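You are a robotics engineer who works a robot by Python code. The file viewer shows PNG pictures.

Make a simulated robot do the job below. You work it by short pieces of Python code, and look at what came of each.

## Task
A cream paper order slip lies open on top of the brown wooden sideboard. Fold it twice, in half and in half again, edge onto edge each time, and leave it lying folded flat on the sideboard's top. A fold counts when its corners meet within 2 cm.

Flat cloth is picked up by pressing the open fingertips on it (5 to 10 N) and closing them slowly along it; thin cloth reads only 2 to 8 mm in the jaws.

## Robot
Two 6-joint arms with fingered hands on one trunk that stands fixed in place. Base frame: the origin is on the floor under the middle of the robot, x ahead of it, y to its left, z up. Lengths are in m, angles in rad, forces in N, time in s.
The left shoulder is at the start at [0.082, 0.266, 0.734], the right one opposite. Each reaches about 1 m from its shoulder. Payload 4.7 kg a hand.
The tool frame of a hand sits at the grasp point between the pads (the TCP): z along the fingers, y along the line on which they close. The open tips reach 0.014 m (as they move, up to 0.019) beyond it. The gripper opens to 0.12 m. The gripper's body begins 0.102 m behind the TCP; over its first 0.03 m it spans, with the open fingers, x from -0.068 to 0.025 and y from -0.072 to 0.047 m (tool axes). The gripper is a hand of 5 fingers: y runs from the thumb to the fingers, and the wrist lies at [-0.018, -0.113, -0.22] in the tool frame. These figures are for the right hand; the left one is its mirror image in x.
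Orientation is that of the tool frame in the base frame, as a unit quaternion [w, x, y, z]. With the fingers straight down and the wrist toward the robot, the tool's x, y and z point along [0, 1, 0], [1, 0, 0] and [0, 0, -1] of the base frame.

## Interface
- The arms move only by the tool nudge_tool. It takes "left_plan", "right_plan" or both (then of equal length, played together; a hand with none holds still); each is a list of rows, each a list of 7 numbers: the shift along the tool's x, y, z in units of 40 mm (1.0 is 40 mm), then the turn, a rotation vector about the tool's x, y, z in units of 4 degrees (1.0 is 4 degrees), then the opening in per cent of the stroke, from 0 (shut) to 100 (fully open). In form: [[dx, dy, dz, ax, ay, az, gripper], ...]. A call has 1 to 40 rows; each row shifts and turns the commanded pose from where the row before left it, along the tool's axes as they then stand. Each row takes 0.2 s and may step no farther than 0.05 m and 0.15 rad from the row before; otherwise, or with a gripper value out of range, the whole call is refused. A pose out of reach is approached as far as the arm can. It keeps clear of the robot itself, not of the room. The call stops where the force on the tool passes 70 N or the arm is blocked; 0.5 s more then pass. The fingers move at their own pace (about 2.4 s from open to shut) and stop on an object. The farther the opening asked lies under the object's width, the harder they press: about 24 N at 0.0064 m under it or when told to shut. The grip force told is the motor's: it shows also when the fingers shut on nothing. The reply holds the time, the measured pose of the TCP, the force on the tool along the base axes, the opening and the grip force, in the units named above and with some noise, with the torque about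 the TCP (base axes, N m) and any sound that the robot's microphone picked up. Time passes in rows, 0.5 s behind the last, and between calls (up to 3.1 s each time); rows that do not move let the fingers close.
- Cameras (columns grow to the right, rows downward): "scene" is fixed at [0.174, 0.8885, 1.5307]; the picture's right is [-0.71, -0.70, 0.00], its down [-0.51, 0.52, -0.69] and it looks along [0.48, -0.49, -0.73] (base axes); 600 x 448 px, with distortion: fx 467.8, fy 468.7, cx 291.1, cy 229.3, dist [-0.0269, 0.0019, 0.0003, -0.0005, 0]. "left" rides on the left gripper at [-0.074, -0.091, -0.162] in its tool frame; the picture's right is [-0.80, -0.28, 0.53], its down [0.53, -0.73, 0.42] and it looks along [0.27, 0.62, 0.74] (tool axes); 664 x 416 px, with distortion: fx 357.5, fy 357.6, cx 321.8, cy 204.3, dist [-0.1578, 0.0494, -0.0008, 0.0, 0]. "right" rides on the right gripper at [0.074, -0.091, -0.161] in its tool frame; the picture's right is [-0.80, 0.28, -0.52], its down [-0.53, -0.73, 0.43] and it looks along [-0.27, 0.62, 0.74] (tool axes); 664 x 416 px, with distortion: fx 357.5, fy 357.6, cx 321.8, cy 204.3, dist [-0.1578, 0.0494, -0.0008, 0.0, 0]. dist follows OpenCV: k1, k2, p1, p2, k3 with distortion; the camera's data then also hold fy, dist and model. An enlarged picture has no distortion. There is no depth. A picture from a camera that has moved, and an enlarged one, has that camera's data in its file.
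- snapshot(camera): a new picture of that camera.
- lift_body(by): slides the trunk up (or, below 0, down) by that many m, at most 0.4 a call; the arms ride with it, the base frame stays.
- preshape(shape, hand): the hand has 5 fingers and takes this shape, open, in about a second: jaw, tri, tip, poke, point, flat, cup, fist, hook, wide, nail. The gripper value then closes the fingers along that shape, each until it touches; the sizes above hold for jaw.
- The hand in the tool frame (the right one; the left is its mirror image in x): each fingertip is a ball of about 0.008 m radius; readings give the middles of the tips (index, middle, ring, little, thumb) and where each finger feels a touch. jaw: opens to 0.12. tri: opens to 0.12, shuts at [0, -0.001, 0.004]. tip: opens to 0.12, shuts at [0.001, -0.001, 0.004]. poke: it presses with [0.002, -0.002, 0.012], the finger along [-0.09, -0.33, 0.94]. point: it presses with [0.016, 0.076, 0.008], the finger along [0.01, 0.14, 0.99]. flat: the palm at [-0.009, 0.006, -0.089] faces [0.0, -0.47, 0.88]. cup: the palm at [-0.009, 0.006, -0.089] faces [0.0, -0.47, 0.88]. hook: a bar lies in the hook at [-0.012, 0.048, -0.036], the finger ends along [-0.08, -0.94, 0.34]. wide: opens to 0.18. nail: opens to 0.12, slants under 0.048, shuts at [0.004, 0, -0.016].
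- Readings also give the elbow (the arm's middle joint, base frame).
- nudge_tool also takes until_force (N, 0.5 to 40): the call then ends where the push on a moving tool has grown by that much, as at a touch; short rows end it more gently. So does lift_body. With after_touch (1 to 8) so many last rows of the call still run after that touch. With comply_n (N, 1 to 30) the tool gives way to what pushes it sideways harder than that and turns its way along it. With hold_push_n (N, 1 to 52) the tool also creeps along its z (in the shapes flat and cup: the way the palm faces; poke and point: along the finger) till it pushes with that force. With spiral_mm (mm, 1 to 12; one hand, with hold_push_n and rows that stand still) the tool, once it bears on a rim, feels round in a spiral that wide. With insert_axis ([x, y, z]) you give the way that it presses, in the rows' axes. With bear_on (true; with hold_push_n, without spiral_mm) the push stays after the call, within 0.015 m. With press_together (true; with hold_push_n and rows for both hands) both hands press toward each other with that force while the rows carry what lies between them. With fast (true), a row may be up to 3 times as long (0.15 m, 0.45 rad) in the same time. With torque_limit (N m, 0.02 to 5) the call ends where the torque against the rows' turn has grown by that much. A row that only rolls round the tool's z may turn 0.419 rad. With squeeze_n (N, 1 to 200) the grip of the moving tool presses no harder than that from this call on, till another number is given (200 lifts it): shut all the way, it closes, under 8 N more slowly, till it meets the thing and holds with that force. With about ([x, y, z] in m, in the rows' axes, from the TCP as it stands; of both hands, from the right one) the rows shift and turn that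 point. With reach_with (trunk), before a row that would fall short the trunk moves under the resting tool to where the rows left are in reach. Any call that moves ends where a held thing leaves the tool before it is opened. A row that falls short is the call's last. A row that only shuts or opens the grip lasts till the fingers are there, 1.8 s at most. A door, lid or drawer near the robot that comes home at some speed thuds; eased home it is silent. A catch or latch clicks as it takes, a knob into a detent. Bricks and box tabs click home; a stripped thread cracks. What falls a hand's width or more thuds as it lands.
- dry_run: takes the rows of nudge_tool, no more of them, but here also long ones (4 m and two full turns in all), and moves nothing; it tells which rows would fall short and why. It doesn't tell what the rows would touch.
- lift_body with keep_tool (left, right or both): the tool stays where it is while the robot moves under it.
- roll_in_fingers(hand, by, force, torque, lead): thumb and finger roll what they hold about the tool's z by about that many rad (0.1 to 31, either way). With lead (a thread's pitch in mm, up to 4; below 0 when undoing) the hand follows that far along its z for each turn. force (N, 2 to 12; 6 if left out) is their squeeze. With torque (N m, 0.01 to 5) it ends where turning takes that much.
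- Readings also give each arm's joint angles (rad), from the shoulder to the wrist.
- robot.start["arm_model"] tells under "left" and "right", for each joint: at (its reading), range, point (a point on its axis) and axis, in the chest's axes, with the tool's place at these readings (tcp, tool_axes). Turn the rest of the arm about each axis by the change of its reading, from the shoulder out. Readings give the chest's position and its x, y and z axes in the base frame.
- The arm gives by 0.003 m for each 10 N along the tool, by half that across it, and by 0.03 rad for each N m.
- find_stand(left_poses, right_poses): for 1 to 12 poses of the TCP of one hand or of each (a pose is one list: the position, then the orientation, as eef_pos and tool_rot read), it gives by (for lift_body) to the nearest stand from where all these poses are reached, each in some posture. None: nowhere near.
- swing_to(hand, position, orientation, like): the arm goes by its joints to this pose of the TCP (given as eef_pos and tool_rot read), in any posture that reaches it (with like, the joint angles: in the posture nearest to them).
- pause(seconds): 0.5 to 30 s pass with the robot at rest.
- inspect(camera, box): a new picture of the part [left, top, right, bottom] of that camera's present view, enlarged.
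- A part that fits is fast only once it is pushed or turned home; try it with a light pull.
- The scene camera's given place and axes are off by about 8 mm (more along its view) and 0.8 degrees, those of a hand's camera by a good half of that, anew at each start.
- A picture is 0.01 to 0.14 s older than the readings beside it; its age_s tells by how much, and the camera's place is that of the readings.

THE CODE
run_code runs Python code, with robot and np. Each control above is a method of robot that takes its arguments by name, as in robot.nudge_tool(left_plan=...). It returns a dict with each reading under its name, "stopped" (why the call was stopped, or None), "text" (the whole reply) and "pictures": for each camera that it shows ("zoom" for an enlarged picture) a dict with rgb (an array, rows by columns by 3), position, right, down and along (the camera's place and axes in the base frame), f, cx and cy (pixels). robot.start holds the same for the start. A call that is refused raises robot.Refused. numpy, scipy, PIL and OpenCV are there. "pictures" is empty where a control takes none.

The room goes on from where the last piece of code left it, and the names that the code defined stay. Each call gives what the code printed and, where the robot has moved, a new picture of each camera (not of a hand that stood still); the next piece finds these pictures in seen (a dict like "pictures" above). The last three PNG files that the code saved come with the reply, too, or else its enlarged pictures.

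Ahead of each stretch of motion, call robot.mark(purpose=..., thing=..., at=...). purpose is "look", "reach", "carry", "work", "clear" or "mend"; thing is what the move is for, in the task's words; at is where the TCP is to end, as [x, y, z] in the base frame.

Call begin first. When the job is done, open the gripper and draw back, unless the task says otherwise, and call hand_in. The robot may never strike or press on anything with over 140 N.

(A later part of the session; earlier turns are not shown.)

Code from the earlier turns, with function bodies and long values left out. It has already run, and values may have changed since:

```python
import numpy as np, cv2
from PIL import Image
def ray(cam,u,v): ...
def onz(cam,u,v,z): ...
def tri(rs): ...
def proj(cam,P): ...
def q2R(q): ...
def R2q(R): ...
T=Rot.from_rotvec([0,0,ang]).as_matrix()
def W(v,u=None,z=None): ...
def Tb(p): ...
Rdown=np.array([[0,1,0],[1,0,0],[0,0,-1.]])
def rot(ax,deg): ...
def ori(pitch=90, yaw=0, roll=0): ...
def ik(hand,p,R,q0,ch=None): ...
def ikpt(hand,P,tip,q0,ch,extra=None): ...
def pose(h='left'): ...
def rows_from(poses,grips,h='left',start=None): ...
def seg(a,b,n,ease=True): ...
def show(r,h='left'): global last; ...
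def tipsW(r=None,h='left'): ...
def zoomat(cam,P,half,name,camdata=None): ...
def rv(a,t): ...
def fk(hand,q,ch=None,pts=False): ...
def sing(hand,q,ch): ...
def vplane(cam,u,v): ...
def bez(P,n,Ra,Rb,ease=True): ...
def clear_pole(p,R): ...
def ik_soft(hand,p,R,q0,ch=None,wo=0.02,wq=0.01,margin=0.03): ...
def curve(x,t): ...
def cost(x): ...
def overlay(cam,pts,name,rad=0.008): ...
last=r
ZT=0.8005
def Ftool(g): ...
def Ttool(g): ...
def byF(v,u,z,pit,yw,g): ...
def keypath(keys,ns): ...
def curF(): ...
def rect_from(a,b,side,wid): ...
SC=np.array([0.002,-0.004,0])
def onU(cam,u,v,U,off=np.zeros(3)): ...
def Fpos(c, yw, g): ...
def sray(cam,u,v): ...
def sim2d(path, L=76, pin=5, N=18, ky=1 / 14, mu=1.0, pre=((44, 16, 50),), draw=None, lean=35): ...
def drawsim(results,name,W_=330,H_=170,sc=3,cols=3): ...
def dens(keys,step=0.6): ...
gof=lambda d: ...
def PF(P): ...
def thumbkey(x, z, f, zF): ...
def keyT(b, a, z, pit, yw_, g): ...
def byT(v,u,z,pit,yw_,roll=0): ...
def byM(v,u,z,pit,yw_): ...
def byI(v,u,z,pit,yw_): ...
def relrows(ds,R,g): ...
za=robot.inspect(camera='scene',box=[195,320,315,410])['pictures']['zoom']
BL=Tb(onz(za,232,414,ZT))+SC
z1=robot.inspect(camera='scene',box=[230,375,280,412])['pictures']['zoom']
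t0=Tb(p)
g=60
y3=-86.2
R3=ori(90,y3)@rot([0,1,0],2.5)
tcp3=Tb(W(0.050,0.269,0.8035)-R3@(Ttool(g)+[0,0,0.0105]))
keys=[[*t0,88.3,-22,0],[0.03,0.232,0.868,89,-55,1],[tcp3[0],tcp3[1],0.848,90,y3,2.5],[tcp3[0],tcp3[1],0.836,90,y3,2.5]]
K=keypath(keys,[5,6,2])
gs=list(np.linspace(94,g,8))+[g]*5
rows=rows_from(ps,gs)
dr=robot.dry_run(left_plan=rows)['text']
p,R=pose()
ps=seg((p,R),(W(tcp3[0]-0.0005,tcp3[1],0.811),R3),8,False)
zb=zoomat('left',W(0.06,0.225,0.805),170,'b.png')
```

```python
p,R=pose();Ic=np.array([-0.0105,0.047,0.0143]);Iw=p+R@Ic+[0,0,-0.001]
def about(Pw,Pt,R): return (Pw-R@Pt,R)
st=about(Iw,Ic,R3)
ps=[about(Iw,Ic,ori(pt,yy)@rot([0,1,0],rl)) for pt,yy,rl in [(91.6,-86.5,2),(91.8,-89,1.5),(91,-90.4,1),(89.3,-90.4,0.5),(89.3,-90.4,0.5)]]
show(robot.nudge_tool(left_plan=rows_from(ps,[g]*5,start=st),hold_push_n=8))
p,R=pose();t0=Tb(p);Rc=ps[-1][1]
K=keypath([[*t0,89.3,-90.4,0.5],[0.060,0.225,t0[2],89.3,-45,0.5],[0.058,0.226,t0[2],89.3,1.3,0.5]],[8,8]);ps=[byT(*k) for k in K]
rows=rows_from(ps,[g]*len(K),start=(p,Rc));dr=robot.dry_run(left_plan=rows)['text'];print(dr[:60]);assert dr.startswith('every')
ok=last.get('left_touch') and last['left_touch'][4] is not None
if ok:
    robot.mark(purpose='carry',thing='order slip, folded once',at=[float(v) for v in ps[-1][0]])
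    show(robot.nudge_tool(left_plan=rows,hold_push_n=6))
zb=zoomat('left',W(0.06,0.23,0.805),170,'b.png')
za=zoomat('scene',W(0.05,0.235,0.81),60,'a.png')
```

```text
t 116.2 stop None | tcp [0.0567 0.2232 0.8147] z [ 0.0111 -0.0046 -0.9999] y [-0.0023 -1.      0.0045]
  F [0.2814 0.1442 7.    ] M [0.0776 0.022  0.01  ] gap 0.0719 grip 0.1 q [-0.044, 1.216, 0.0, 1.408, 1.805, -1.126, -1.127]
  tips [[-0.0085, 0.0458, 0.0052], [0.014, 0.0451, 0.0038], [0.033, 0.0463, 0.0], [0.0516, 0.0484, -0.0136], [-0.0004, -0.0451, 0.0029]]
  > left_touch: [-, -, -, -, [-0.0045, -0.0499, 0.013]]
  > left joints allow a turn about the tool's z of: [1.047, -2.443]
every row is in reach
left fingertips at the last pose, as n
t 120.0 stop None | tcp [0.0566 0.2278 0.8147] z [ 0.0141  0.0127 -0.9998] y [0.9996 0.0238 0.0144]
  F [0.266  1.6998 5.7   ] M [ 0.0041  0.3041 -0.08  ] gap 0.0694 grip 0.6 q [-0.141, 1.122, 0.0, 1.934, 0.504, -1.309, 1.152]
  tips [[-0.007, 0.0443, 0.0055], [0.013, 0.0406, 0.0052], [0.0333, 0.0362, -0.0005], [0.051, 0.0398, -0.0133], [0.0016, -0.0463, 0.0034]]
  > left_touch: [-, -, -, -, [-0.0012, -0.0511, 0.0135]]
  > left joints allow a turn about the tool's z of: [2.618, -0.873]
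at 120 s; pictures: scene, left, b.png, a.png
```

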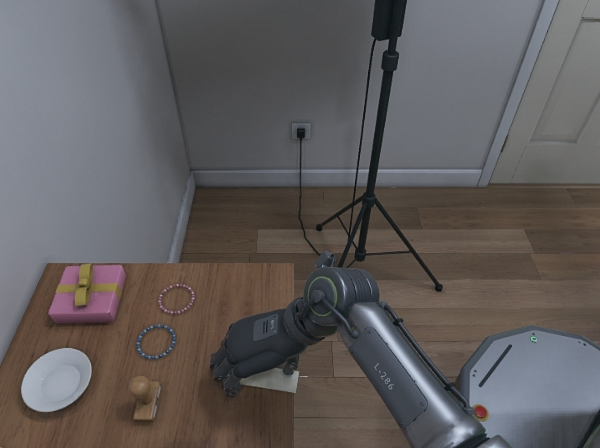

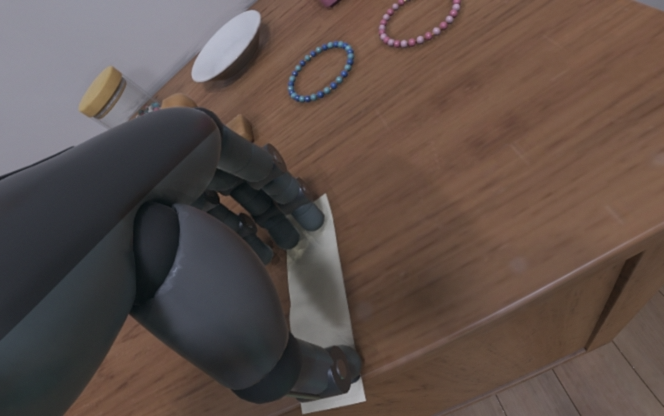

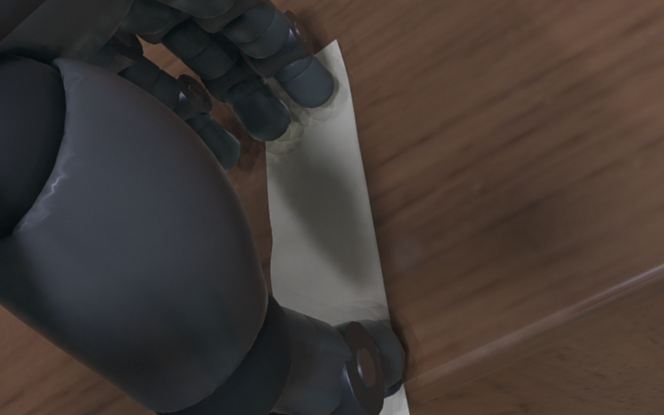

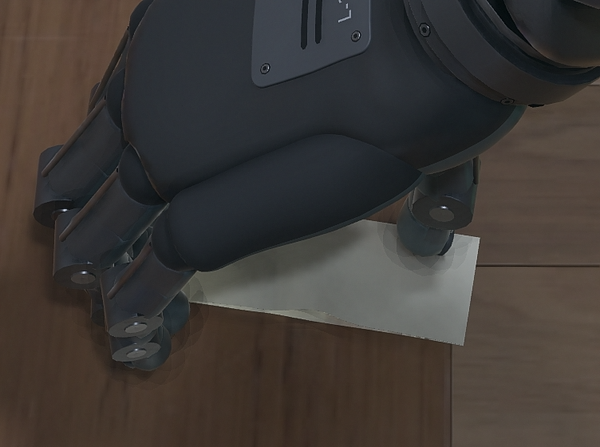

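```python
L8=seen['left']
A=Tb(onz(zb,337,40,0.8015));B=Tb(onz(L8,366,401,0.8015));print('crease ends',A,B,np.linalg.norm(A-B),np.degrees(np.arctan2((A-B)[1],(A-B)[0])))
print('near-left',Tb(onz(L8,302,414,0.8015)),'mid crease',Tb(onz(zb,368,190,0.801)),Tb(onz(zb,386,310,0.801)))
print('scene',[Tb(onz(za,*p,0.802))+SC for p in [(479,237),(464,345),(360,220),(192,303),(330,325)]])
```

```text
crease ends [0.1184 0.2118 0.8015] [-0.0088  0.2288  0.8015] 0.12832189279858855 -7.613126714521659
near-left [-0.0033  0.267   0.8015] mid crease [0.0584 0.2194 0.801 ] [0.0223 0.226  0.801 ]
scene [array([-0.0075,  0.2306,  0.802 ]), array([-0.0024,  0.268 ,  0.802 ]), array([0.0325, 0.2247, 0.802 ]), array([0.0867, 0.2542, 0.802 ]), array([0.0412, 0.2615, 0.802 ])]
at 120 s; pictures: none, as the robot has not moved
```

```python
yw=-7.6;nv=np.array([np.cos(np.radians(yw)),np.sin(np.radians(yw))]);ev=np.array([-nv[1],nv[0]])
cen=np.array([0.0573,0.2391]);f=cen+0.002*nv
k0=curF();k0[5]=60;p,R=pose();k0[:3]=Tb(p+R@Ftool(60));print(k0)
K=keypath([k0,[k0[0]-0.001,k0[1],0.827,90,0,60],[f[0]+0.004,f[1],0.830,88,yw,60],[f[0],f[1],0.821,78,yw,60]],[2,4,3])
for k in K:
    p,R=byF(*k);print(k,Tb(p+R@Ttool(k[5])))
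robot.mark(purpose='reach',thing='order slip, middle of the strip',at=[float(v) for v in byF(f[0],f[1],0.81,78,yw,60)[0]])
show(robot.nudge_tool(left_plan=rows_from([byF(*k) for k in K],K[:,5]),squeeze_n=1))
zb=zoomat('left',W(0.05,0.235,0.805),150,'b.png')
za=zoomat('scene',W(0.05,0.235,0.81),60,'a.png')
print([Tb(t) for t in tipsW()])
```

```text
[np.float64(0.10093137623406412), np.float64(0.2318815144721565), np.float64(0.8103770399082229), np.float64(89.17322414799139), np.float64(1.3733870256559098), 60]
[ 0.1006  0.2319  0.821  89.7661  0.8558 60.    ] [0.0107 0.2275 0.8221]
[ 0.0999  0.2319  0.827  90.      0.     60.    ] [0.0099 0.2289 0.8285]
[ 0.0941  0.233   0.8283 89.8565 -1.7268 60.    ] [0.0041 0.2327 0.8296]
[ 0.0823  0.2354  0.8293 89.4506 -4.2794 60.    ] [-0.0077  0.2391  0.8299]
[ 0.0701  0.2377  0.8298 88.8195 -6.5923 60.    ] [-0.0196  0.2451  0.8295]
[ 0.0633  0.2388  0.83   88.     -7.6    60.    ] [-0.0263  0.2478  0.8284]
[ 0.0612  0.2388  0.8287 86.0174 -7.6    60.    ] [-0.0282  0.2477  0.8239]
[ 0.0598  0.2388  0.8254 82.4135 -7.6    60.    ] [-0.0292  0.2477  0.815 ]
[ 0.0593  0.2388  0.821  78.     -7.6    60.    ] [-0.0287  0.2475  0.8038]
t 123.1 stop None | tcp [0.0144 0.2398 0.8123] z [ 0.2052 -0.0281 -0.9783] y [ 0.9698 -0.1287  0.2072]
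  F [-0.434   0.9857  0.    ] M [ 0.0143 -0.014  -0.01  ] gap 0.0703 grip 0.1 q [-0.379, 1.145, 0.0, 2.107, 0.232, -1.082, 1.279]
  tips [[-0.007, 0.0443, 0.0055], [0.0127, 0.0434, 0.0037], [0.0337, 0.0451, -0.0003], [0.0505, 0.0464, -0.0151], [-0.0004, -0.0462, 0.0032]]
  > left joints allow a turn about the tool's z of: [0.698, -1.047]
[array([0.0576, 0.227 , 0.8161]), array([0.0589, 0.2467, 0.8177]), array([0.0625, 0.2674, 0.8219]), array([0.0629, 0.2843, 0.8366]), array([-0.0298,  0.2453,  0.7996])]
at 123 s; pictures: scene, left, b.png, a.png
```

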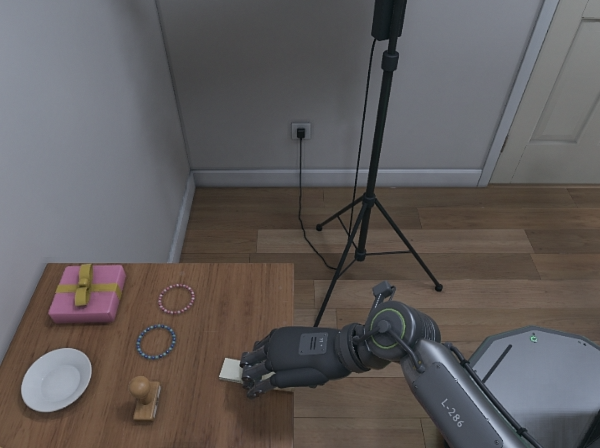

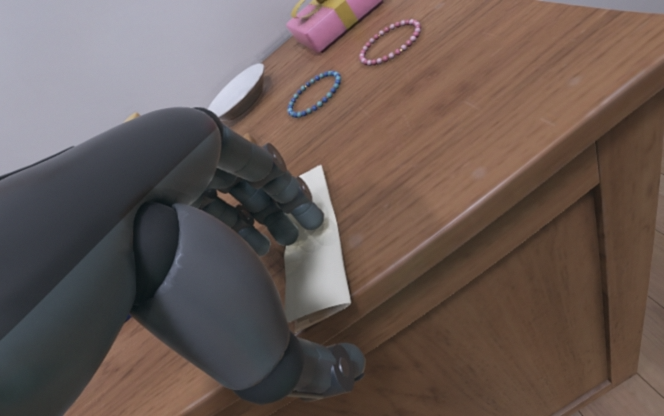

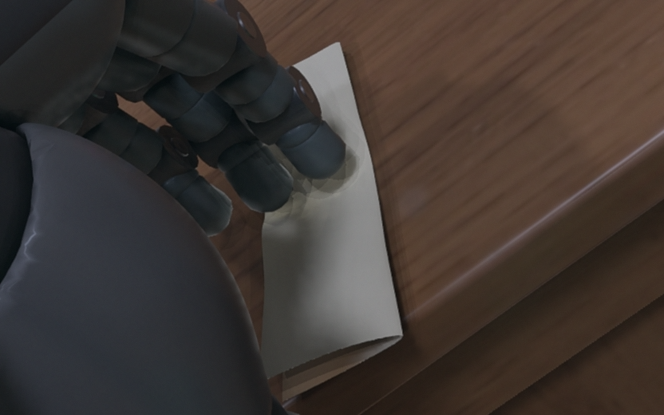

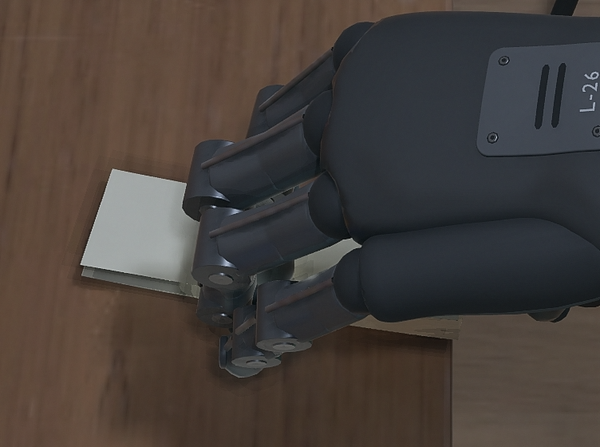

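```python
P,e=tri([ray(zb,340,42),sray(za,112,169)]);print('far crease end',Tb(P),e)
print([Tb(onz(zb,*p,0.803)) for p in [(340,42),(402,335),(283,401)]],[Tb(onz(za,*p,0.802))+SC for p in [(112,169),(81,277),(458,340)]])
k0=curF();k0[5]=60
K=keypath([k0,[f[0],f[1],0.806,78,yw,60]],[4])
show(robot.nudge_tool(left_plan=rows_from([byF(*k) for k in K],K[:,5]),until_force=3))
k0=curF();k0[5]=60;print(k0)
f2=f-0.0355*nv
K=keypath([k0,[f[0],f[1],k0[2]-0.001,78,yw,60],[f2[0],f2[1],k0[2]-0.001,78,yw,60]],[2,7])
robot.mark(purpose='carry',thing='order slip, folded once',at=[float(v) for v in byF(*K[-1])[0]])
show(robot.nudge_tool(left_plan=rows_from([byF(*k) for k in K],K[:,5]),hold_push_n=5))
zb=zoomat('left',W(0.02,0.24,0.805),150,'b.png')
za=zoomat('scene',W(0.02,0.24,0.81),60,'a.png')
print([Tb(t) for t in tipsW()])
```

```text
far crease end [0.1173 0.2086 0.8062] [np.float64(6.392396138876293e-05), np.float64(6.392396138868661e-05)]
[array([0.1225, 0.2091, 0.803 ]), array([-0.0019,  0.2327,  0.803 ]), array([0.0031, 0.2702, 0.803 ])] [array([0.1179, 0.2064, 0.802 ]), array([0.1241, 0.2454, 0.802 ]), array([-0.0004,  0.2663,  0.802 ])]
t 124.7 stop stopped in row 4 (left hand): the force on the tool changed by as much as was asked; the commanded pose now lies on the row's line, as far along as the tool got | tcp [0.0146 0.2404 0.8054] z [ 0.2077 -0.0294 -0.9777] y [ 0.9693 -0.1285  0.2098]
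  F [-0.203  -0.9213  2.8   ] M [ 0.0151 -0.0989  0.03  ] gap 0.0713 grip 0.1 q [-0.379, 1.119, 0.0, 2.094, 0.213, -1.072, 1.265]
  tips [[-0.007, 0.0448, 0.0056], [0.013, 0.0444, 0.005], [0.0337, 0.0451, -0.0003], [0.0505, 0.0464, -0.0151], [-0.0004, -0.0462, 0.0032]]
  > left joints allow a turn about the tool's z of: [0.698, -1.047]
  > stopped in row 4 (left hand): the force on the tool changed by as much as was asked; the commanded pose now lies on the row's line, as far along as the tool got
[np.float64(0.05862142382545054), np.float64(0.23761097667258535), np.float64(0.8097249093729765), np.float64(77.89081638838256), np.float64(-7.573639737829161), 60]
t 127.0 stop None | tcp [-0.0173  0.2459  0.8047] z [ 0.2208 -0.0252 -0.975 ] y [ 0.966  -0.1323  0.2222]
  F [3.0397 0.1008 8.5   ] M [ 0.0323 -0.4098  0.01  ] gap 0.0726 grip 0.0 q [-0.449, 1.105, 0.0, 2.175, 0.14, -1.096, 1.311]
  tips [[-0.007, 0.0448, 0.0056], [0.013, 0.0446, 0.0046], [0.0337, 0.0451, -0.0003], [0.0505, 0.0464, -0.0151], [-0.0004, -0.0462, 0.0032]]
  > left joints allow a turn about the tool's z of: [0.698, -1.047]
[array([0.0263, 0.2329, 0.8092]), array([0.0286, 0.2528, 0.8102]), array([0.0308, 0.2733, 0.8152]), array([0.031 , 0.2902, 0.83  ]), array([-0.0613,  0.2516,  0.7913])]
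at 127 s; pictures: scene, left, b.png, a.png
```

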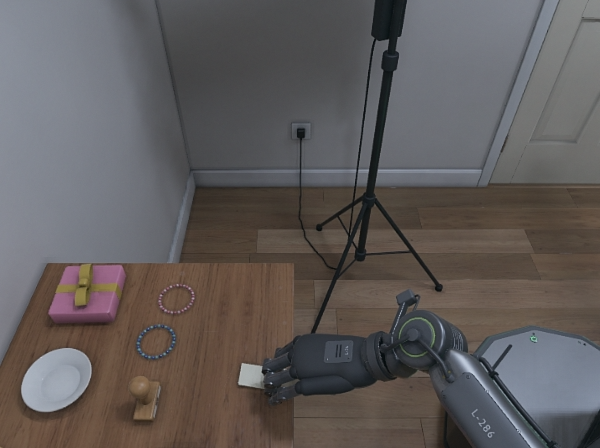

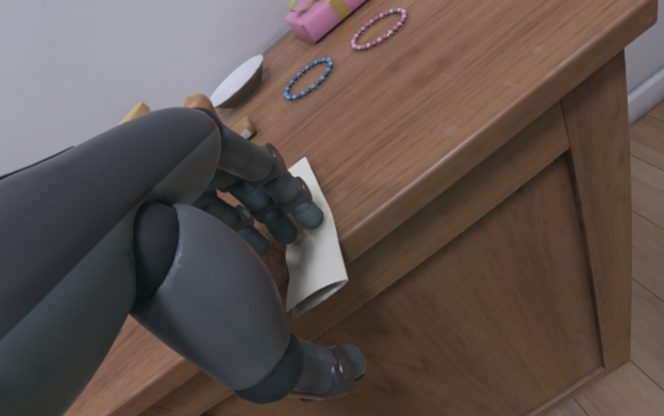

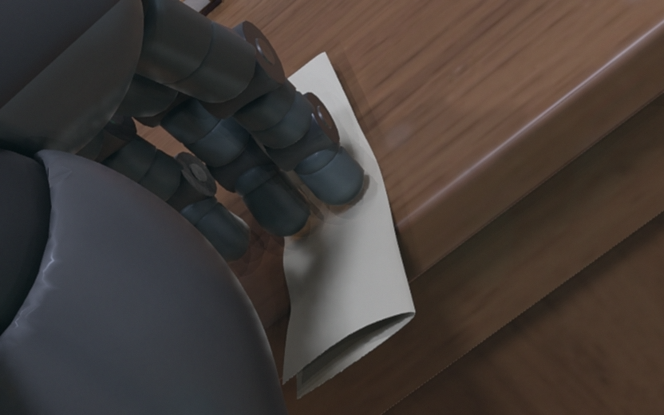

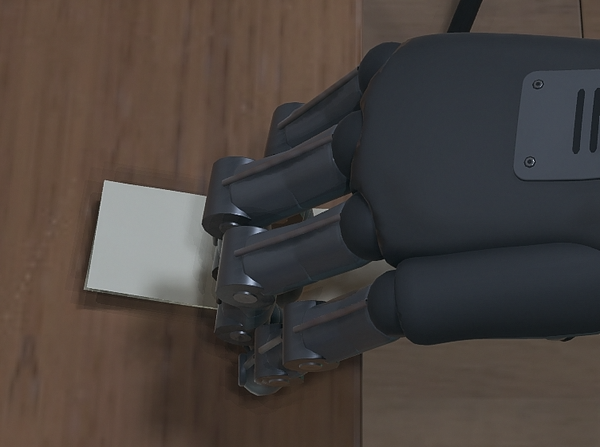

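```python
P,e=tri([ray(zb,326,52),sray(za,104,180)]);Fe=Tb(P);print('far crease end',Fe,e)
print([Tb(onz(za,*p,Fe[2]))+SC for p in [(104,180),(85,289)]],'crease at edge',Tb(onz(zb,396,228,0.801)),Tb(onz(zb,381,178,0.801)))
for zz in [0.803,0.808,0.813,0.818]:
    N_=Tb(onz(zb,414,314,zz));print(zz,N_,np.linalg.norm(N_-Fe),Tb(onz(zb,297,398,zz)))
```

```text
far crease end [0.0881 0.2199 0.8094] [np.float64(0.00020866763913083503), np.float64(0.00020866763913111804)]
[array([0.0882, 0.2197, 0.8094]), array([0.0914, 0.258 , 0.8094])] crease at edge [0.0002 0.2273 0.801 ] [0.0217 0.2248 0.801 ]
0.803 [-0.0303  0.2321  0.803 ] 0.11924806797228536 [-0.0298  0.2693  0.803 ]
0.808 [-0.0347  0.2305  0.808 ] 0.12334226481461656 [-0.0343  0.2663  0.808 ]
0.813 [-0.0392  0.2288  0.813 ] 0.12767492520862153 [-0.0387  0.2634  0.813 ]
0.818 [-0.0436  0.2272  0.818 ] 0.13222260936544536 [-0.0432  0.2604  0.818 ]
at 127 s; pictures: none, as the robot has not moved
```

```python
p,R=pose();Rc=ori(78,-7.6);F0=Tb(p+R@Ftool(60));print(F0)
yw=-5.0
keys=[[*F0,78,-7.6,60],[0.0275,0.2435,0.8088,63,yw,33],[0.0275,0.2435,0.8092,80,yw,23],[0.0275,0.2435,0.8100,94,yw,18],[0.0280,0.2435,0.8098,102,yw,12],[0.0285,0.2435,0.8095,114,yw,6]]
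K=keypath(keys,[6,4,2,2,3])
K[:,5]=[56,51,46,41,37,33,30,27,24,24,21,18,15,12,9,6,6]
ps=[byF(*k) for k in K]
for k,(pp,RR) in zip(K,ps): print(k,Tb(pp+RR@Ttool(k[5])))
rows=rows_from(ps,K[:,5],start=(W(F0)-Rc@Ftool(60),Rc));dr=robot.dry_run(left_plan=rows)['text'];print(dr[:60]);assert dr.startswith('every')
robot.mark(purpose='work',thing='order slip, second fold',at=[float(v) for v in ps[-1][0]])
show(robot.nudge_tool(left_plan=rows[:10],hold_push_n=4,squeeze_n=1))
zb=zoomat('left',W(0.02,0.24,0.81),140,'b.png')
za=zoomat('scene',W(0.02,0.24,0.81),60,'a.png')
print([Tb(t) for t in tipsW()])
```

```text
[0.027  0.2429 0.8097]
[ 0.0271  0.2431  0.8094 72.3403 -6.9259 56.    ] [-0.0543  0.2499  0.785 ]
[ 0.0273  0.2432  0.8092 68.2889 -6.3096 51.    ] [-0.0468  0.2484  0.7813]
[ 0.0274  0.2433  0.809  65.5875 -5.78   46.    ] [-0.0399  0.2471  0.7801]
[ 0.0274  0.2434  0.8089 63.9778 -5.3659 41.    ] [-0.0336  0.2461  0.7808]
[ 0.0275  0.2435  0.8088 63.2014 -5.0963 37.    ] [-0.0289  0.2455  0.782 ]
[ 0.0275  0.2435  0.8088 63.     -5.     33.    ] [-0.0246  0.245   0.784 ]
[ 0.0275  0.2435  0.8088 64.6369 -5.     30.    ] [-0.022   0.2448  0.7871]
[ 0.0275  0.2435  0.8089 68.7817 -5.     27.    ] [-0.0201  0.2447  0.7921]
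[ 0.0275  0.2435  0.809  74.2857 -5.     24.    ] [-0.018   0.2445  0.7978]
[ 0.0275  0.2435  0.8092 80.     -5.     24.    ] [-0.0189  0.2446  0.8026]
[ 0.0275  0.2435  0.8096 87.0864 -5.     21.    ] [-0.0158  0.2443  0.8089]
[ 0.0275  0.2435  0.81   94.     -5.     18.    ] [-0.012   0.2439  0.8143]
[ 0.0277  0.2435  0.8099 98.2727 -5.     15.    ] [-0.0078  0.2436  0.8166]
[  0.028    0.2435   0.8098 102.      -5.      12.    ] [-0.0035  0.2432  0.818 ]
[  0.0282   0.2435   0.8097 106.      -5.       9.    ] [0.0008 0.2429 0.8191]
[  0.0284   0.2435   0.8096 110.      -5.       6.    ] [0.005  0.2425 0.8196]
[  0.0285   0.2435   0.8095 114.      -5.       6.    ] [0.0059 0.2425 0.8211]
every row is in reach
left fingertips at the last pose, as n
t 129.6 stop None | tcp [0.0021 0.2437 0.8089] z [ 0.1769 -0.0133 -0.9841] y [ 0.9802 -0.0876  0.1774]
  F [1.1985 0.3654 6.8   ] M [-0.0972 -0.1848  0.02  ] gap 0.0465 grip 0.9 q [-0.382, 1.131, 0.0, 2.131, 0.241, -1.145, 1.3]
  tips [[-0.0066, 0.0237, 0.0041], [0.0119, 0.0425, 0.0039], [0.0331, 0.0284, -0.0002], [0.0509, 0.0306, -0.014], [0.0, -0.0272, 0.003]]
  > left_touch: [[-0.0112, 0.0246, 0.0137], -, -, -, -]
  > left joints allow a turn about the tool's z of: [0.698, -1.047]
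[array([0.0255, 0.235 , 0.8091]), array([0.0455, 0.2518, 0.8126]), array([0.0328, 0.2742, 0.8142]), array([0.0341, 0.2919, 0.8282]), array([-0.024 ,  0.246 ,  0.8011])]
at 130 s; pictures: scene, left, b.png, a.png
```

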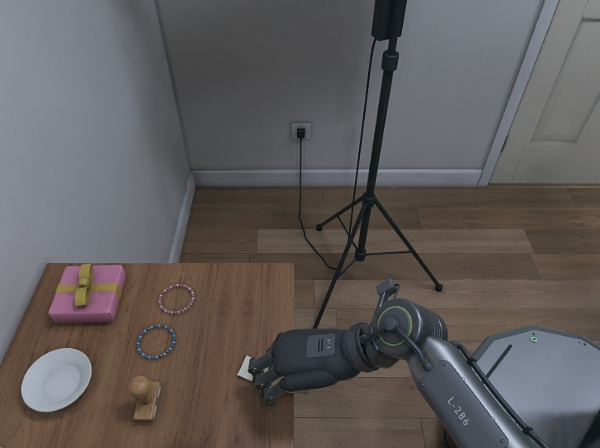

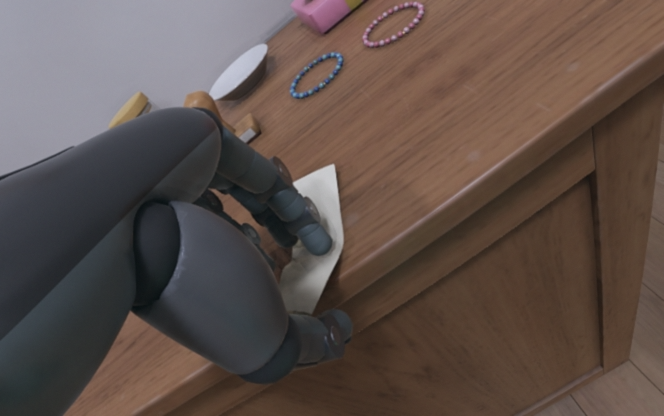

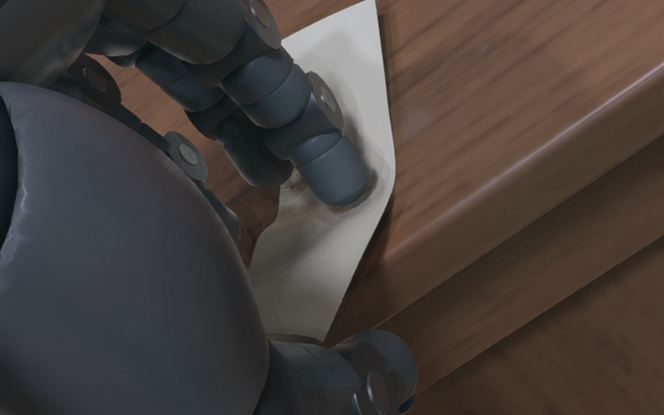

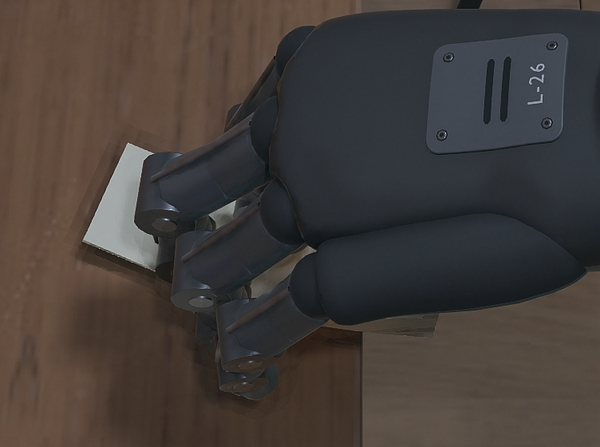

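```python
show(robot.pause(seconds=0.5));print([Tb(t) for t in tipsW()])
zb=robot.inspect(camera='left',box=[230,150,400,370])['pictures']['zoom'];Image.fromarray(zb['rgb']).save('b.png')
za=robot.inspect(camera='scene',box=[225,340,325,415])['pictures']['zoom'];Image.fromarray(np.clip(za['rgb']*1.5,0,255).astype(np.uint8)).save('a.png')
```

```text
t 130.1 stop None | tcp [0.0021 0.2437 0.8089] z [ 0.1756 -0.0158 -0.9843] y [ 0.9805 -0.0865  0.1763]
  F [0.1232 1.8398 7.4   ] M [-0.0472 -0.2338  0.04  ] gap 0.0465 grip 1.4 q [-0.38, 1.131, 0.0, 2.131, 0.241, -1.145, 1.3]
  tips [[-0.0066, 0.0237, 0.0041], [0.0119, 0.0425, 0.0039], [0.0331, 0.0284, -0.0002], [0.0509, 0.0306, -0.014], [0.0, -0.0272, 0.003]]
  > left_mean force: [-0.06, 1.38, 7.05]
  > left_touch: [[-0.0113, 0.0245, 0.0138], -, -, -, -]
  > right_mean force: [-0.17, 0.05, -0.37]
[array([0.0255, 0.235 , 0.809 ]), array([0.0455, 0.2518, 0.8126]), array([0.0328, 0.2742, 0.8141]), array([0.0341, 0.292 , 0.8281]), array([-0.024 ,  0.246 ,  0.8012])]
at 130 s; pictures: scene, b.png, a.png
```

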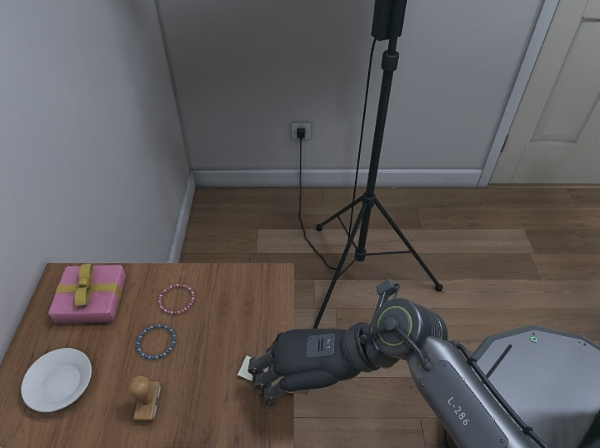

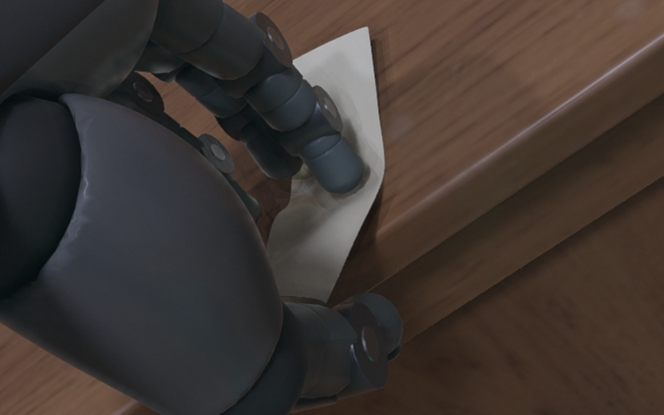

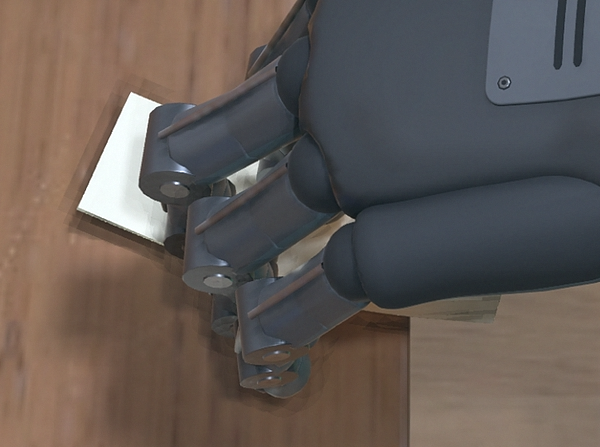

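```python
P,e=tri([ray(zb,368,27),sray(za,131,92)]);Fe=Tb(P);print('far crease end',Fe,e)
FLc=Tb(onz(za,77,210,Fe[2]))+SC;print('far open end',FLc,np.linalg.norm(FLc-Fe),'far-left edge',Tb(onz(za,165,247,0.804))+SC)
print('crease',[Tb(onz(zb,*p,z_)) for p,z_ in [((378,100),0.8025),((384,165),0.801),((381,185),0.803)]])
for zz in [0.815,0.82,0.825,0.83,0.835]:
    print(zz,'near crease end',Tb(onz(zb,326,303,zz)),'near open',Tb(onz(za,493,321,zz))+SC)
```

```text
far crease end [0.0813 0.2057 0.8095] [np.float64(0.00027840757928731055), np.float64(0.0002784075792872557)]
far open end [0.0936 0.2419 0.8095] 0.03821200217516912 far-left edge [0.069  0.2499 0.804 ]
crease [array([0.0519, 0.2163, 0.8025]), array([0.0254, 0.2245, 0.801 ]), array([0.017 , 0.2275, 0.803 ])]
0.815 near crease end [-0.0182  0.2514  0.815 ] near open [-0.0208  0.2754  0.815 ]
0.82 near crease end [-0.022   0.2488  0.82  ] near open [-0.0206  0.2777  0.82  ]
0.825 near crease end [-0.0258  0.2461  0.825 ] near open [-0.0205  0.2799  0.825 ]
0.83 near crease end [-0.0296  0.2435  0.83  ] near open [-0.0203  0.2821  0.83  ]
0.835 near crease end [-0.0333  0.2408  0.835 ] near open [-0.0201  0.2844  0.835 ]
at 130 s; pictures: none, as the robot has not moved
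```

```python
p,R=pose();Ia=np.array([-0.0066,0.0237,0.0041]);Iw=p+R@Ia;Rc=ori(80,-5)
ps=[about(Iw+[0,0,dz],Ia,ori(pt,yy)) for pt,yy,dz in [(79,-9,0),(79,-14,0),(81,-19,0),(86,-21,0.0003),(92,-21,0.0006),(98,-21,0.0008)]]
show(robot.nudge_tool(left_plan=rows_from(ps,[24]*6,start=about(Iw,Ia,Rc)),hold_push_n=4,squeeze_n=1))
print([Tb(t) for t in tipsW()])
zb=robot.inspect(camera='left',box=[230,150,400,370])['pictures']['zoom'];Image.fromarray(zb['rgb']).save('b.png')
za=robot.inspect(camera='scene',box=[225,340,325,415])['pictures']['zoom'];Image.fromarray(np.clip(za['rgb']*1.5,0,255).astype(np.uint8)).save('a.png')
```

```text
t 132.1 stop None | tcp [0.0065 0.2485 0.8168] z [-0.1151  0.0507 -0.9921] y [ 0.925  -0.3585 -0.1257]
  F [ 2.6953 -0.8219 10.6   ] M [-0.0377 -0.4812  0.    ] gap 0.0465 grip 0.7 q [-0.326, 1.332, 0.0, 1.948, 0.859, -0.981, 0.838]
  tips [[-0.0066, 0.0237, 0.0041], [0.0133, 0.0418, 0.0031], [0.0331, 0.0284, -0.0002], [0.0509, 0.0306, -0.014], [0.0, -0.0272, 0.003]]
  > left_touch: [-, [0.0076, 0.0416, 0.0131], -, -, -]
  > left joints allow a turn about the tool's z of: [2.094, -1.047]
[array([0.0256, 0.234 , 0.8097]), array([0.0496, 0.2461, 0.8085]), array([0.0448, 0.2691, 0.8136]), array([0.0549, 0.2842, 0.8271]), array([-0.019 ,  0.2584,  0.8172])]
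at 132 s; pictures: scene, left, b.png, a.png
```

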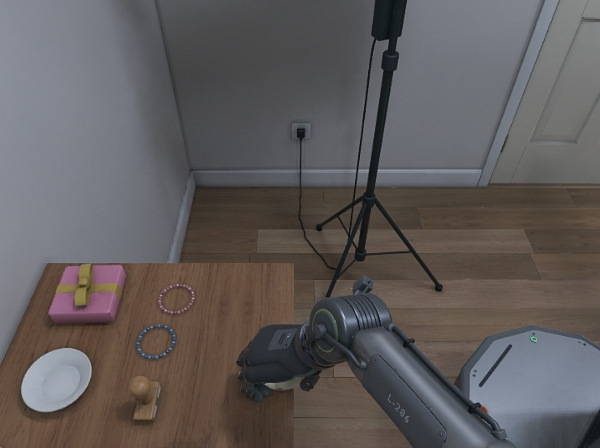

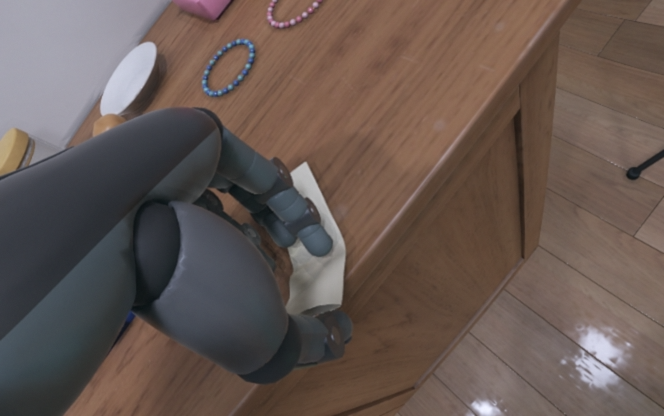

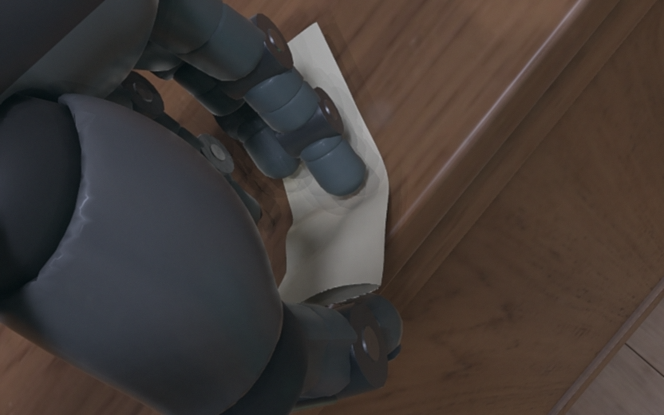

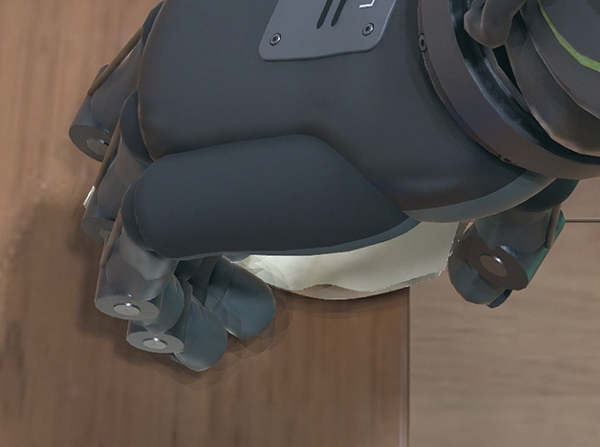

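```python
for zz in [0.803,0.808]:
    A=Tb(onz(zb,317,22,zz));B=Tb(onz(zb,384,160,0.801));print(zz,A,B,np.degrees(np.arctan2((A-B)[1],(A-B)[0])),np.linalg.norm(A-B))
print(Tb(onz(zb,355,100,0.8015)),Tb(onz(zb,284,180,0.802)))
for zz in [0.825,0.83,0.835,0.84]:
    print(zz,'near crease end',Tb(onz(zb,381,286,zz)),'near open',Tb(onz(za,443,272,zz))+SC)
```

```text
0.803 [0.0827 0.2029 0.803 ] [0.0226 0.2251 0.801 ] -20.270383974597753 0.06412898927473124
0.808 [0.0782 0.2029 0.808 ] [0.0226 0.2251 0.801 ] -21.73545605020431 0.06027885339234632
[0.0469 0.2162 0.8015] [0.0489 0.2548 0.802 ]
0.825 near crease end [-0.0153  0.2486  0.825 ] near open [-0.0074  0.2665  0.825 ]
0.83 near crease end [-0.0174  0.2472  0.83  ] near open [-0.0073  0.2688  0.83  ]
0.835 near crease end [-0.0196  0.2459  0.835 ] near open [-0.0072  0.2711  0.835 ]
0.84 near crease end [-0.0217  0.2445  0.84  ] near open [-0.0072  0.2735  0.84  ]
at 132 s; pictures: none, as the robot has not moved
```

```python
p,R=pose();Iw=p+R@Ia+[0,0,-0.001];Rc=ori(98,-21);yw=-21
def Itool(g): return np.array([-0.0068,0.008+0.0605*g/100,0.0045])
def o2(pt,yy,rl): return T@rot([0,0,1],yy)@rot([1,0,0],rl)@rot([0,1,0],pt-90)@Rdown
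print((T.T@o2(96,-21,7))[:,0])
spec=[(97,4,24),(96,7,24),(96,7,21),(97,7,18),(98,7,15),(100,7,12),(102,6,12),(103,5,12)]
ps=[about(Iw,Itool(g_+1),o2(pt,yw,rl)) for pt,rl,g_ in spec]
show(robot.nudge_tool(left_plan=rows_from(ps,[s_[2] for s_ in spec],start=about(Iw,Ia,Rc)),hold_push_n=4,squeeze_n=4))
print([Tb(t) for t in tipsW()])
zb=robot.inspect(camera='left',box=[230,150,400,350])['pictures']['zoom'];Image.fromarray(zb['rgb']).save('b.png')
za=robot.inspect(camera='scene',box=[225,340,325,415])['pictures']['zoom'];Image.fromarray(np.clip(za['rgb']*1.5,0,255).astype(np.uint8)).save('a.png')
```

```text
[0.3557 0.9266 0.1219]
t 134.1 stop None | tcp [0.0148 0.2447 0.8192] z [-0.1728  0.1651 -0.971 ] y [ 0.9168 -0.3334 -0.2198]
  F [0.4915 0.3584 5.8   ] M [ 0.0017 -0.1697  0.02  ] gap 0.0372 grip 3.6 q [-0.185, 1.253, 0.0, 1.913, 0.867, -1.237, 0.726]
  tips [[-0.007, 0.018, 0.0037], [0.0131, 0.0357, 0.0032], [0.0319, 0.0258, 0.0003], [0.0507, 0.0276, -0.0135], [-0.0003, -0.0197, 0.0024]]
  > left_touch: [-, [0.0078, 0.0338, 0.0119], -, -, -]
  > left joints allow a turn about the tool's z of: [1.92, -0.873]
[array([0.0282, 0.2328, 0.811 ]), array([0.0517, 0.2455, 0.8095]), array([0.0499, 0.2657, 0.8162]), array([0.0607, 0.2803, 0.831 ]), array([-0.0038,  0.2514,  0.8212])]
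at 134 s; pictures: scene, left, b.png, a.png
```

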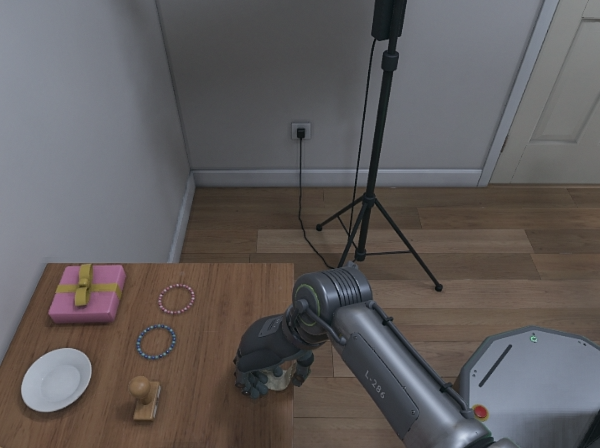

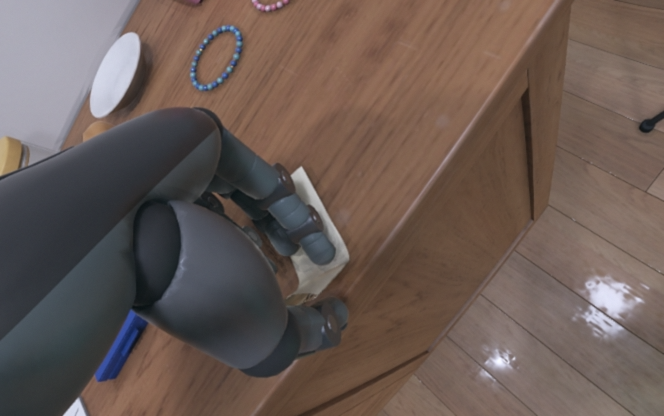

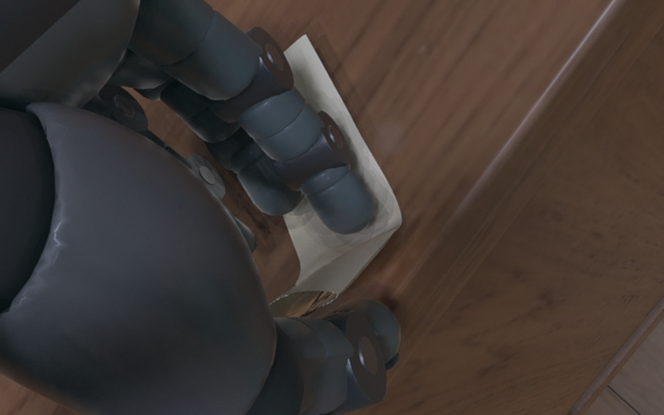

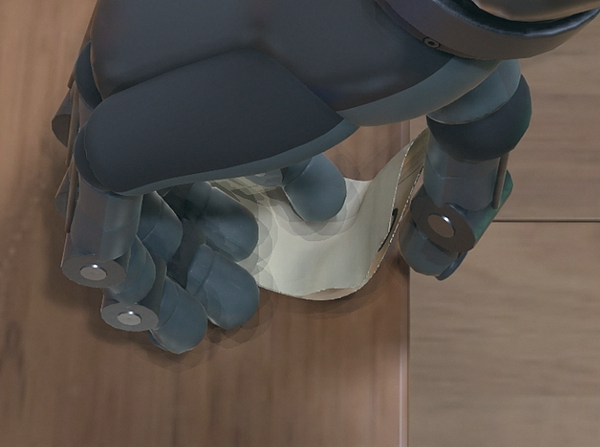

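```python
for zz in [0.8015,0.804,0.807]:
    A=Tb(onz(zb,304,35,zz))
    for z2_ in [0.8015,0.805]:
        B=Tb(onz(zb,402,222,z2_));print(zz,z2_,A,B,round(np.degrees(np.arctan2((A-B)[1],(A-B)[0])),1),round(np.linalg.norm(A-B),4))
print('mid pts',Tb(onz(zb,350,120,0.8015)),Tb(onz(zb,385,183,0.8015)))
P,e=tri([ray(zb,402,222),sray(za,371,181)]);print('kink',Tb(P),e)
P,e=tri([ray(zb,337,297),sray(za,428,128)]);print('flap crease end',Tb(P),e)
z1=robot.inspect(camera='scene',box=[262,352,312,397])['pictures']['zoom'];Image.fromarray(np.clip(z1['rgb']*1.5,0,255).astype(np.uint8)).save('a.png')
z2=robot.inspect(camera='left',box=[275,240,365,320])['pictures']['zoom'];Image.fromarray(np.clip(z2['rgb']*1.5,0,255).astype(np.uint8)).save('b.png')
```

```text
0.8015 0.8015 [0.0856 0.2063 0.8015] [0.0162 0.2305 0.8015] -19.2 0.0735
0.8015 0.805 [0.0856 0.2063 0.8015] [0.0147 0.2295 0.805 ] -18.1 0.0748
0.804 0.8015 [0.0836 0.206  0.804 ] [0.0162 0.2305 0.8015] -20.0 0.0717
0.804 0.805 [0.0836 0.206  0.804 ] [0.0147 0.2295 0.805 ] -18.8 0.0729
0.807 0.8015 [0.0811 0.2056 0.807 ] [0.0162 0.2305 0.8015] -21.0 0.0697
0.807 0.805 [0.0811 0.2056 0.807 ] [0.0147 0.2295 0.805 ] -19.8 0.0707
mid pts [0.0511 0.2179 0.8015] [0.0281 0.2253 0.8015]
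kink [0.0134 0.23   0.8052] [np.float64(0.001227006733075819), np.float64(0.001227006733075651)]
flap crease end [-0.0038  0.2392  0.8517] [np.float64(0.0006872446193118107), np.float64(0.0006872446193118871)]
at 134 s; pictures: a.png, b.png
```

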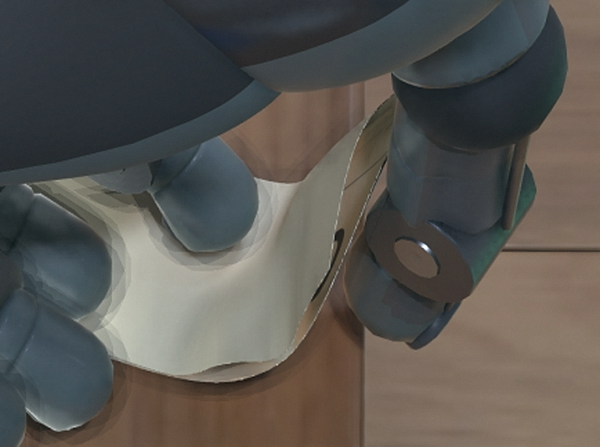

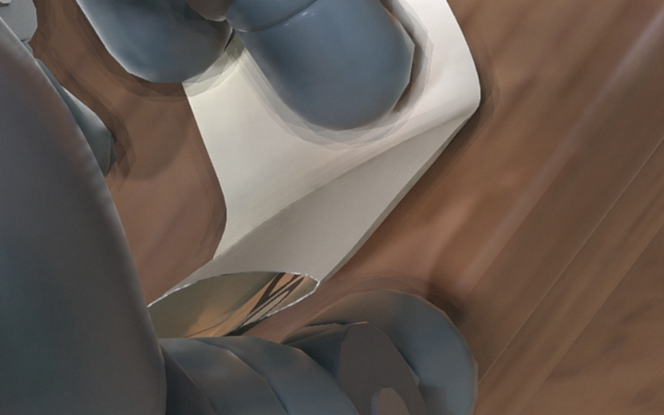

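```python
p,R=pose();nv=np.array([np.cos(np.radians(-20)),np.sin(np.radians(-20))]);ev=np.array([-nv[1],nv[0]])
Rc=o2(103,-21,5);Ia=np.array([-0.007,0.018,0.0037]);Iw=p+R@Ia
ps=[about(Iw+T@np.r_[nv*0.016*min(1,(i+1)/6),0],Ia,o2(103,-21,6.3)) for i in range(8)]
robot.mark(purpose='mend',thing='order slip, second fold: move the bend to the half line',at=[float(v) for v in ps[-1][0]])
show(robot.nudge_tool(left_plan=rows_from(ps,[12]*8,start=about(Iw,Ia,Rc)),hold_push_n=3,squeeze_n=10))
print([Tb(t) for t in tipsW()])
zb=robot.inspect(camera='left',box=[230,150,400,350])['pictures']['zoom'];Image.fromarray(zb['rgb']).save('b.png')
za=robot.inspect(camera='scene',box=[215,335,315,410])['pictures']['zoom'];Image.fromarray(np.clip(za['rgb']*1.5,0,255).astype(np.uint8)).save('a.png')
```

```text
t 135.9 stop None | tcp [0.028  0.2386 0.8163] z [-0.1753  0.1822 -0.9675] y [ 0.9186 -0.3234 -0.2273]
  F [-1.0599 -0.0812  3.    ] M [ 0.0076 -0.0494  0.    ] gap 0.0219 grip 10.0 q [-0.126, 1.21, 0.0, 1.869, 0.846, -1.295, 0.681]
  tips [[-0.0071, 0.0087, 0.0037], [0.0134, 0.0259, 0.0028], [0.0322, 0.0182, 0.0001], [0.0516, 0.0196, -0.0131], [-0.0007, -0.0071, -0.0001]]
  > left_mean force: [-0.68, -0.27, 2.94]
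  > right_mean force: [-0.32, -0.26, -0.15]
  > left joints allow a turn about the tool's z of: [1.92, -0.873]
[array([0.0329, 0.2299, 0.81  ]), array([0.0561, 0.2432, 0.8092]), array([0.0562, 0.2626, 0.8156]), array([0.0666, 0.2778, 0.8302]), array([0.0213, 0.2402, 0.8179])]
at 136 s; pictures: scene, left, b.png, a.png
```

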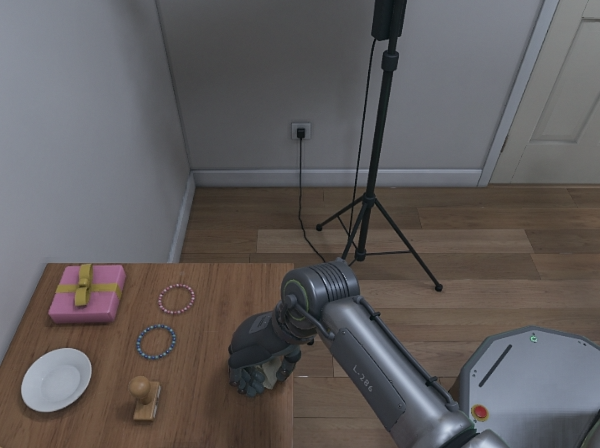

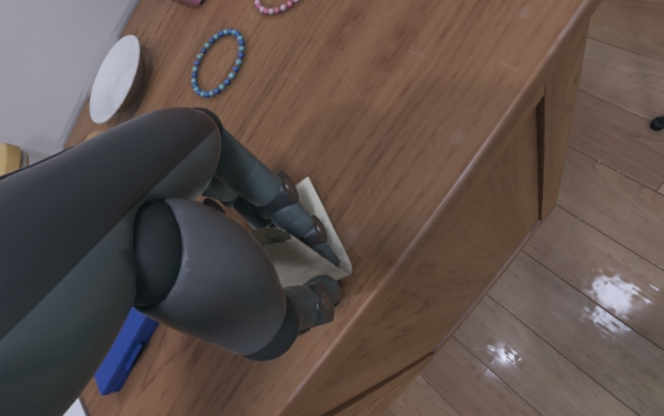

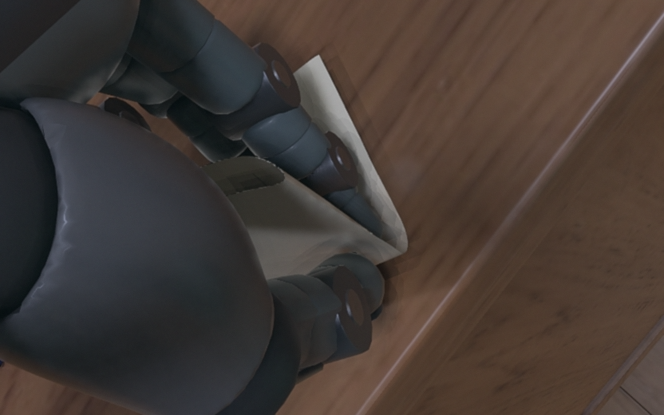

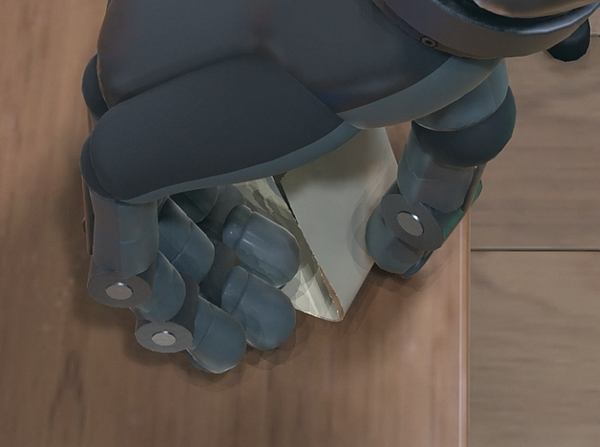

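```python
for zz in [0.8015,0.805,0.808]:
    A=Tb(onz(zb,319,55,zz))
    for z2_ in [0.802,0.805]:
        B=Tb(onz(zb,406,248,z2_));print(zz,z2_,A,B,round(np.degrees(np.arctan2((A-B)[1],(A-B)[0])),1),round(np.linalg.norm(A-B),4))
print('mid pts',Tb(onz(zb,360,140,0.8015)),Tb(onz(zb,395,213,0.8015)))
print('open side bend',[Tb(onz(za,341,320,z_))+SC for z_ in (0.803,0.807)])
z1=robot.inspect(camera='scene',box=[245,348,300,395])['pictures']['zoom'];Image.fromarray(np.clip(z1['rgb']*1.5,0,255).astype(np.uint8)).save('a.png')
z2=robot.inspect(camera='left',box=[250,205,365,300])['pictures']['zoom'];Image.fromarray(np.clip(z2['rgb']*1.6,0,255).astype(np.uint8)).save('b.png')
```

```text
0.8015 0.802 [0.0854 0.2031 0.8015] [0.0216 0.229  0.802 ] -22.1 0.0688
0.8015 0.805 [0.0854 0.2031 0.8015] [0.0204 0.2281 0.805 ] -21.0 0.0697
0.805 0.802 [0.0827 0.2025 0.805 ] [0.0216 0.229  0.802 ] -23.5 0.0667
0.805 0.805 [0.0827 0.2025 0.805 ] [0.0204 0.2281 0.805 ] -22.3 0.0674
0.808 0.802 [0.0804 0.202  0.808 ] [0.0216 0.229  0.802 ] -24.7 0.065
0.808 0.805 [0.0804 0.202  0.808 ] [0.0204 0.2281 0.805 ] -23.5 0.0655
mid pts [0.0545 0.2149 0.8015] [0.0309 0.224  0.8015]
open side bend [array([0.0366, 0.2617, 0.803 ]), array([0.0364, 0.2636, 0.807 ])]
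at 136 s; pictures: a.png, b.png
```

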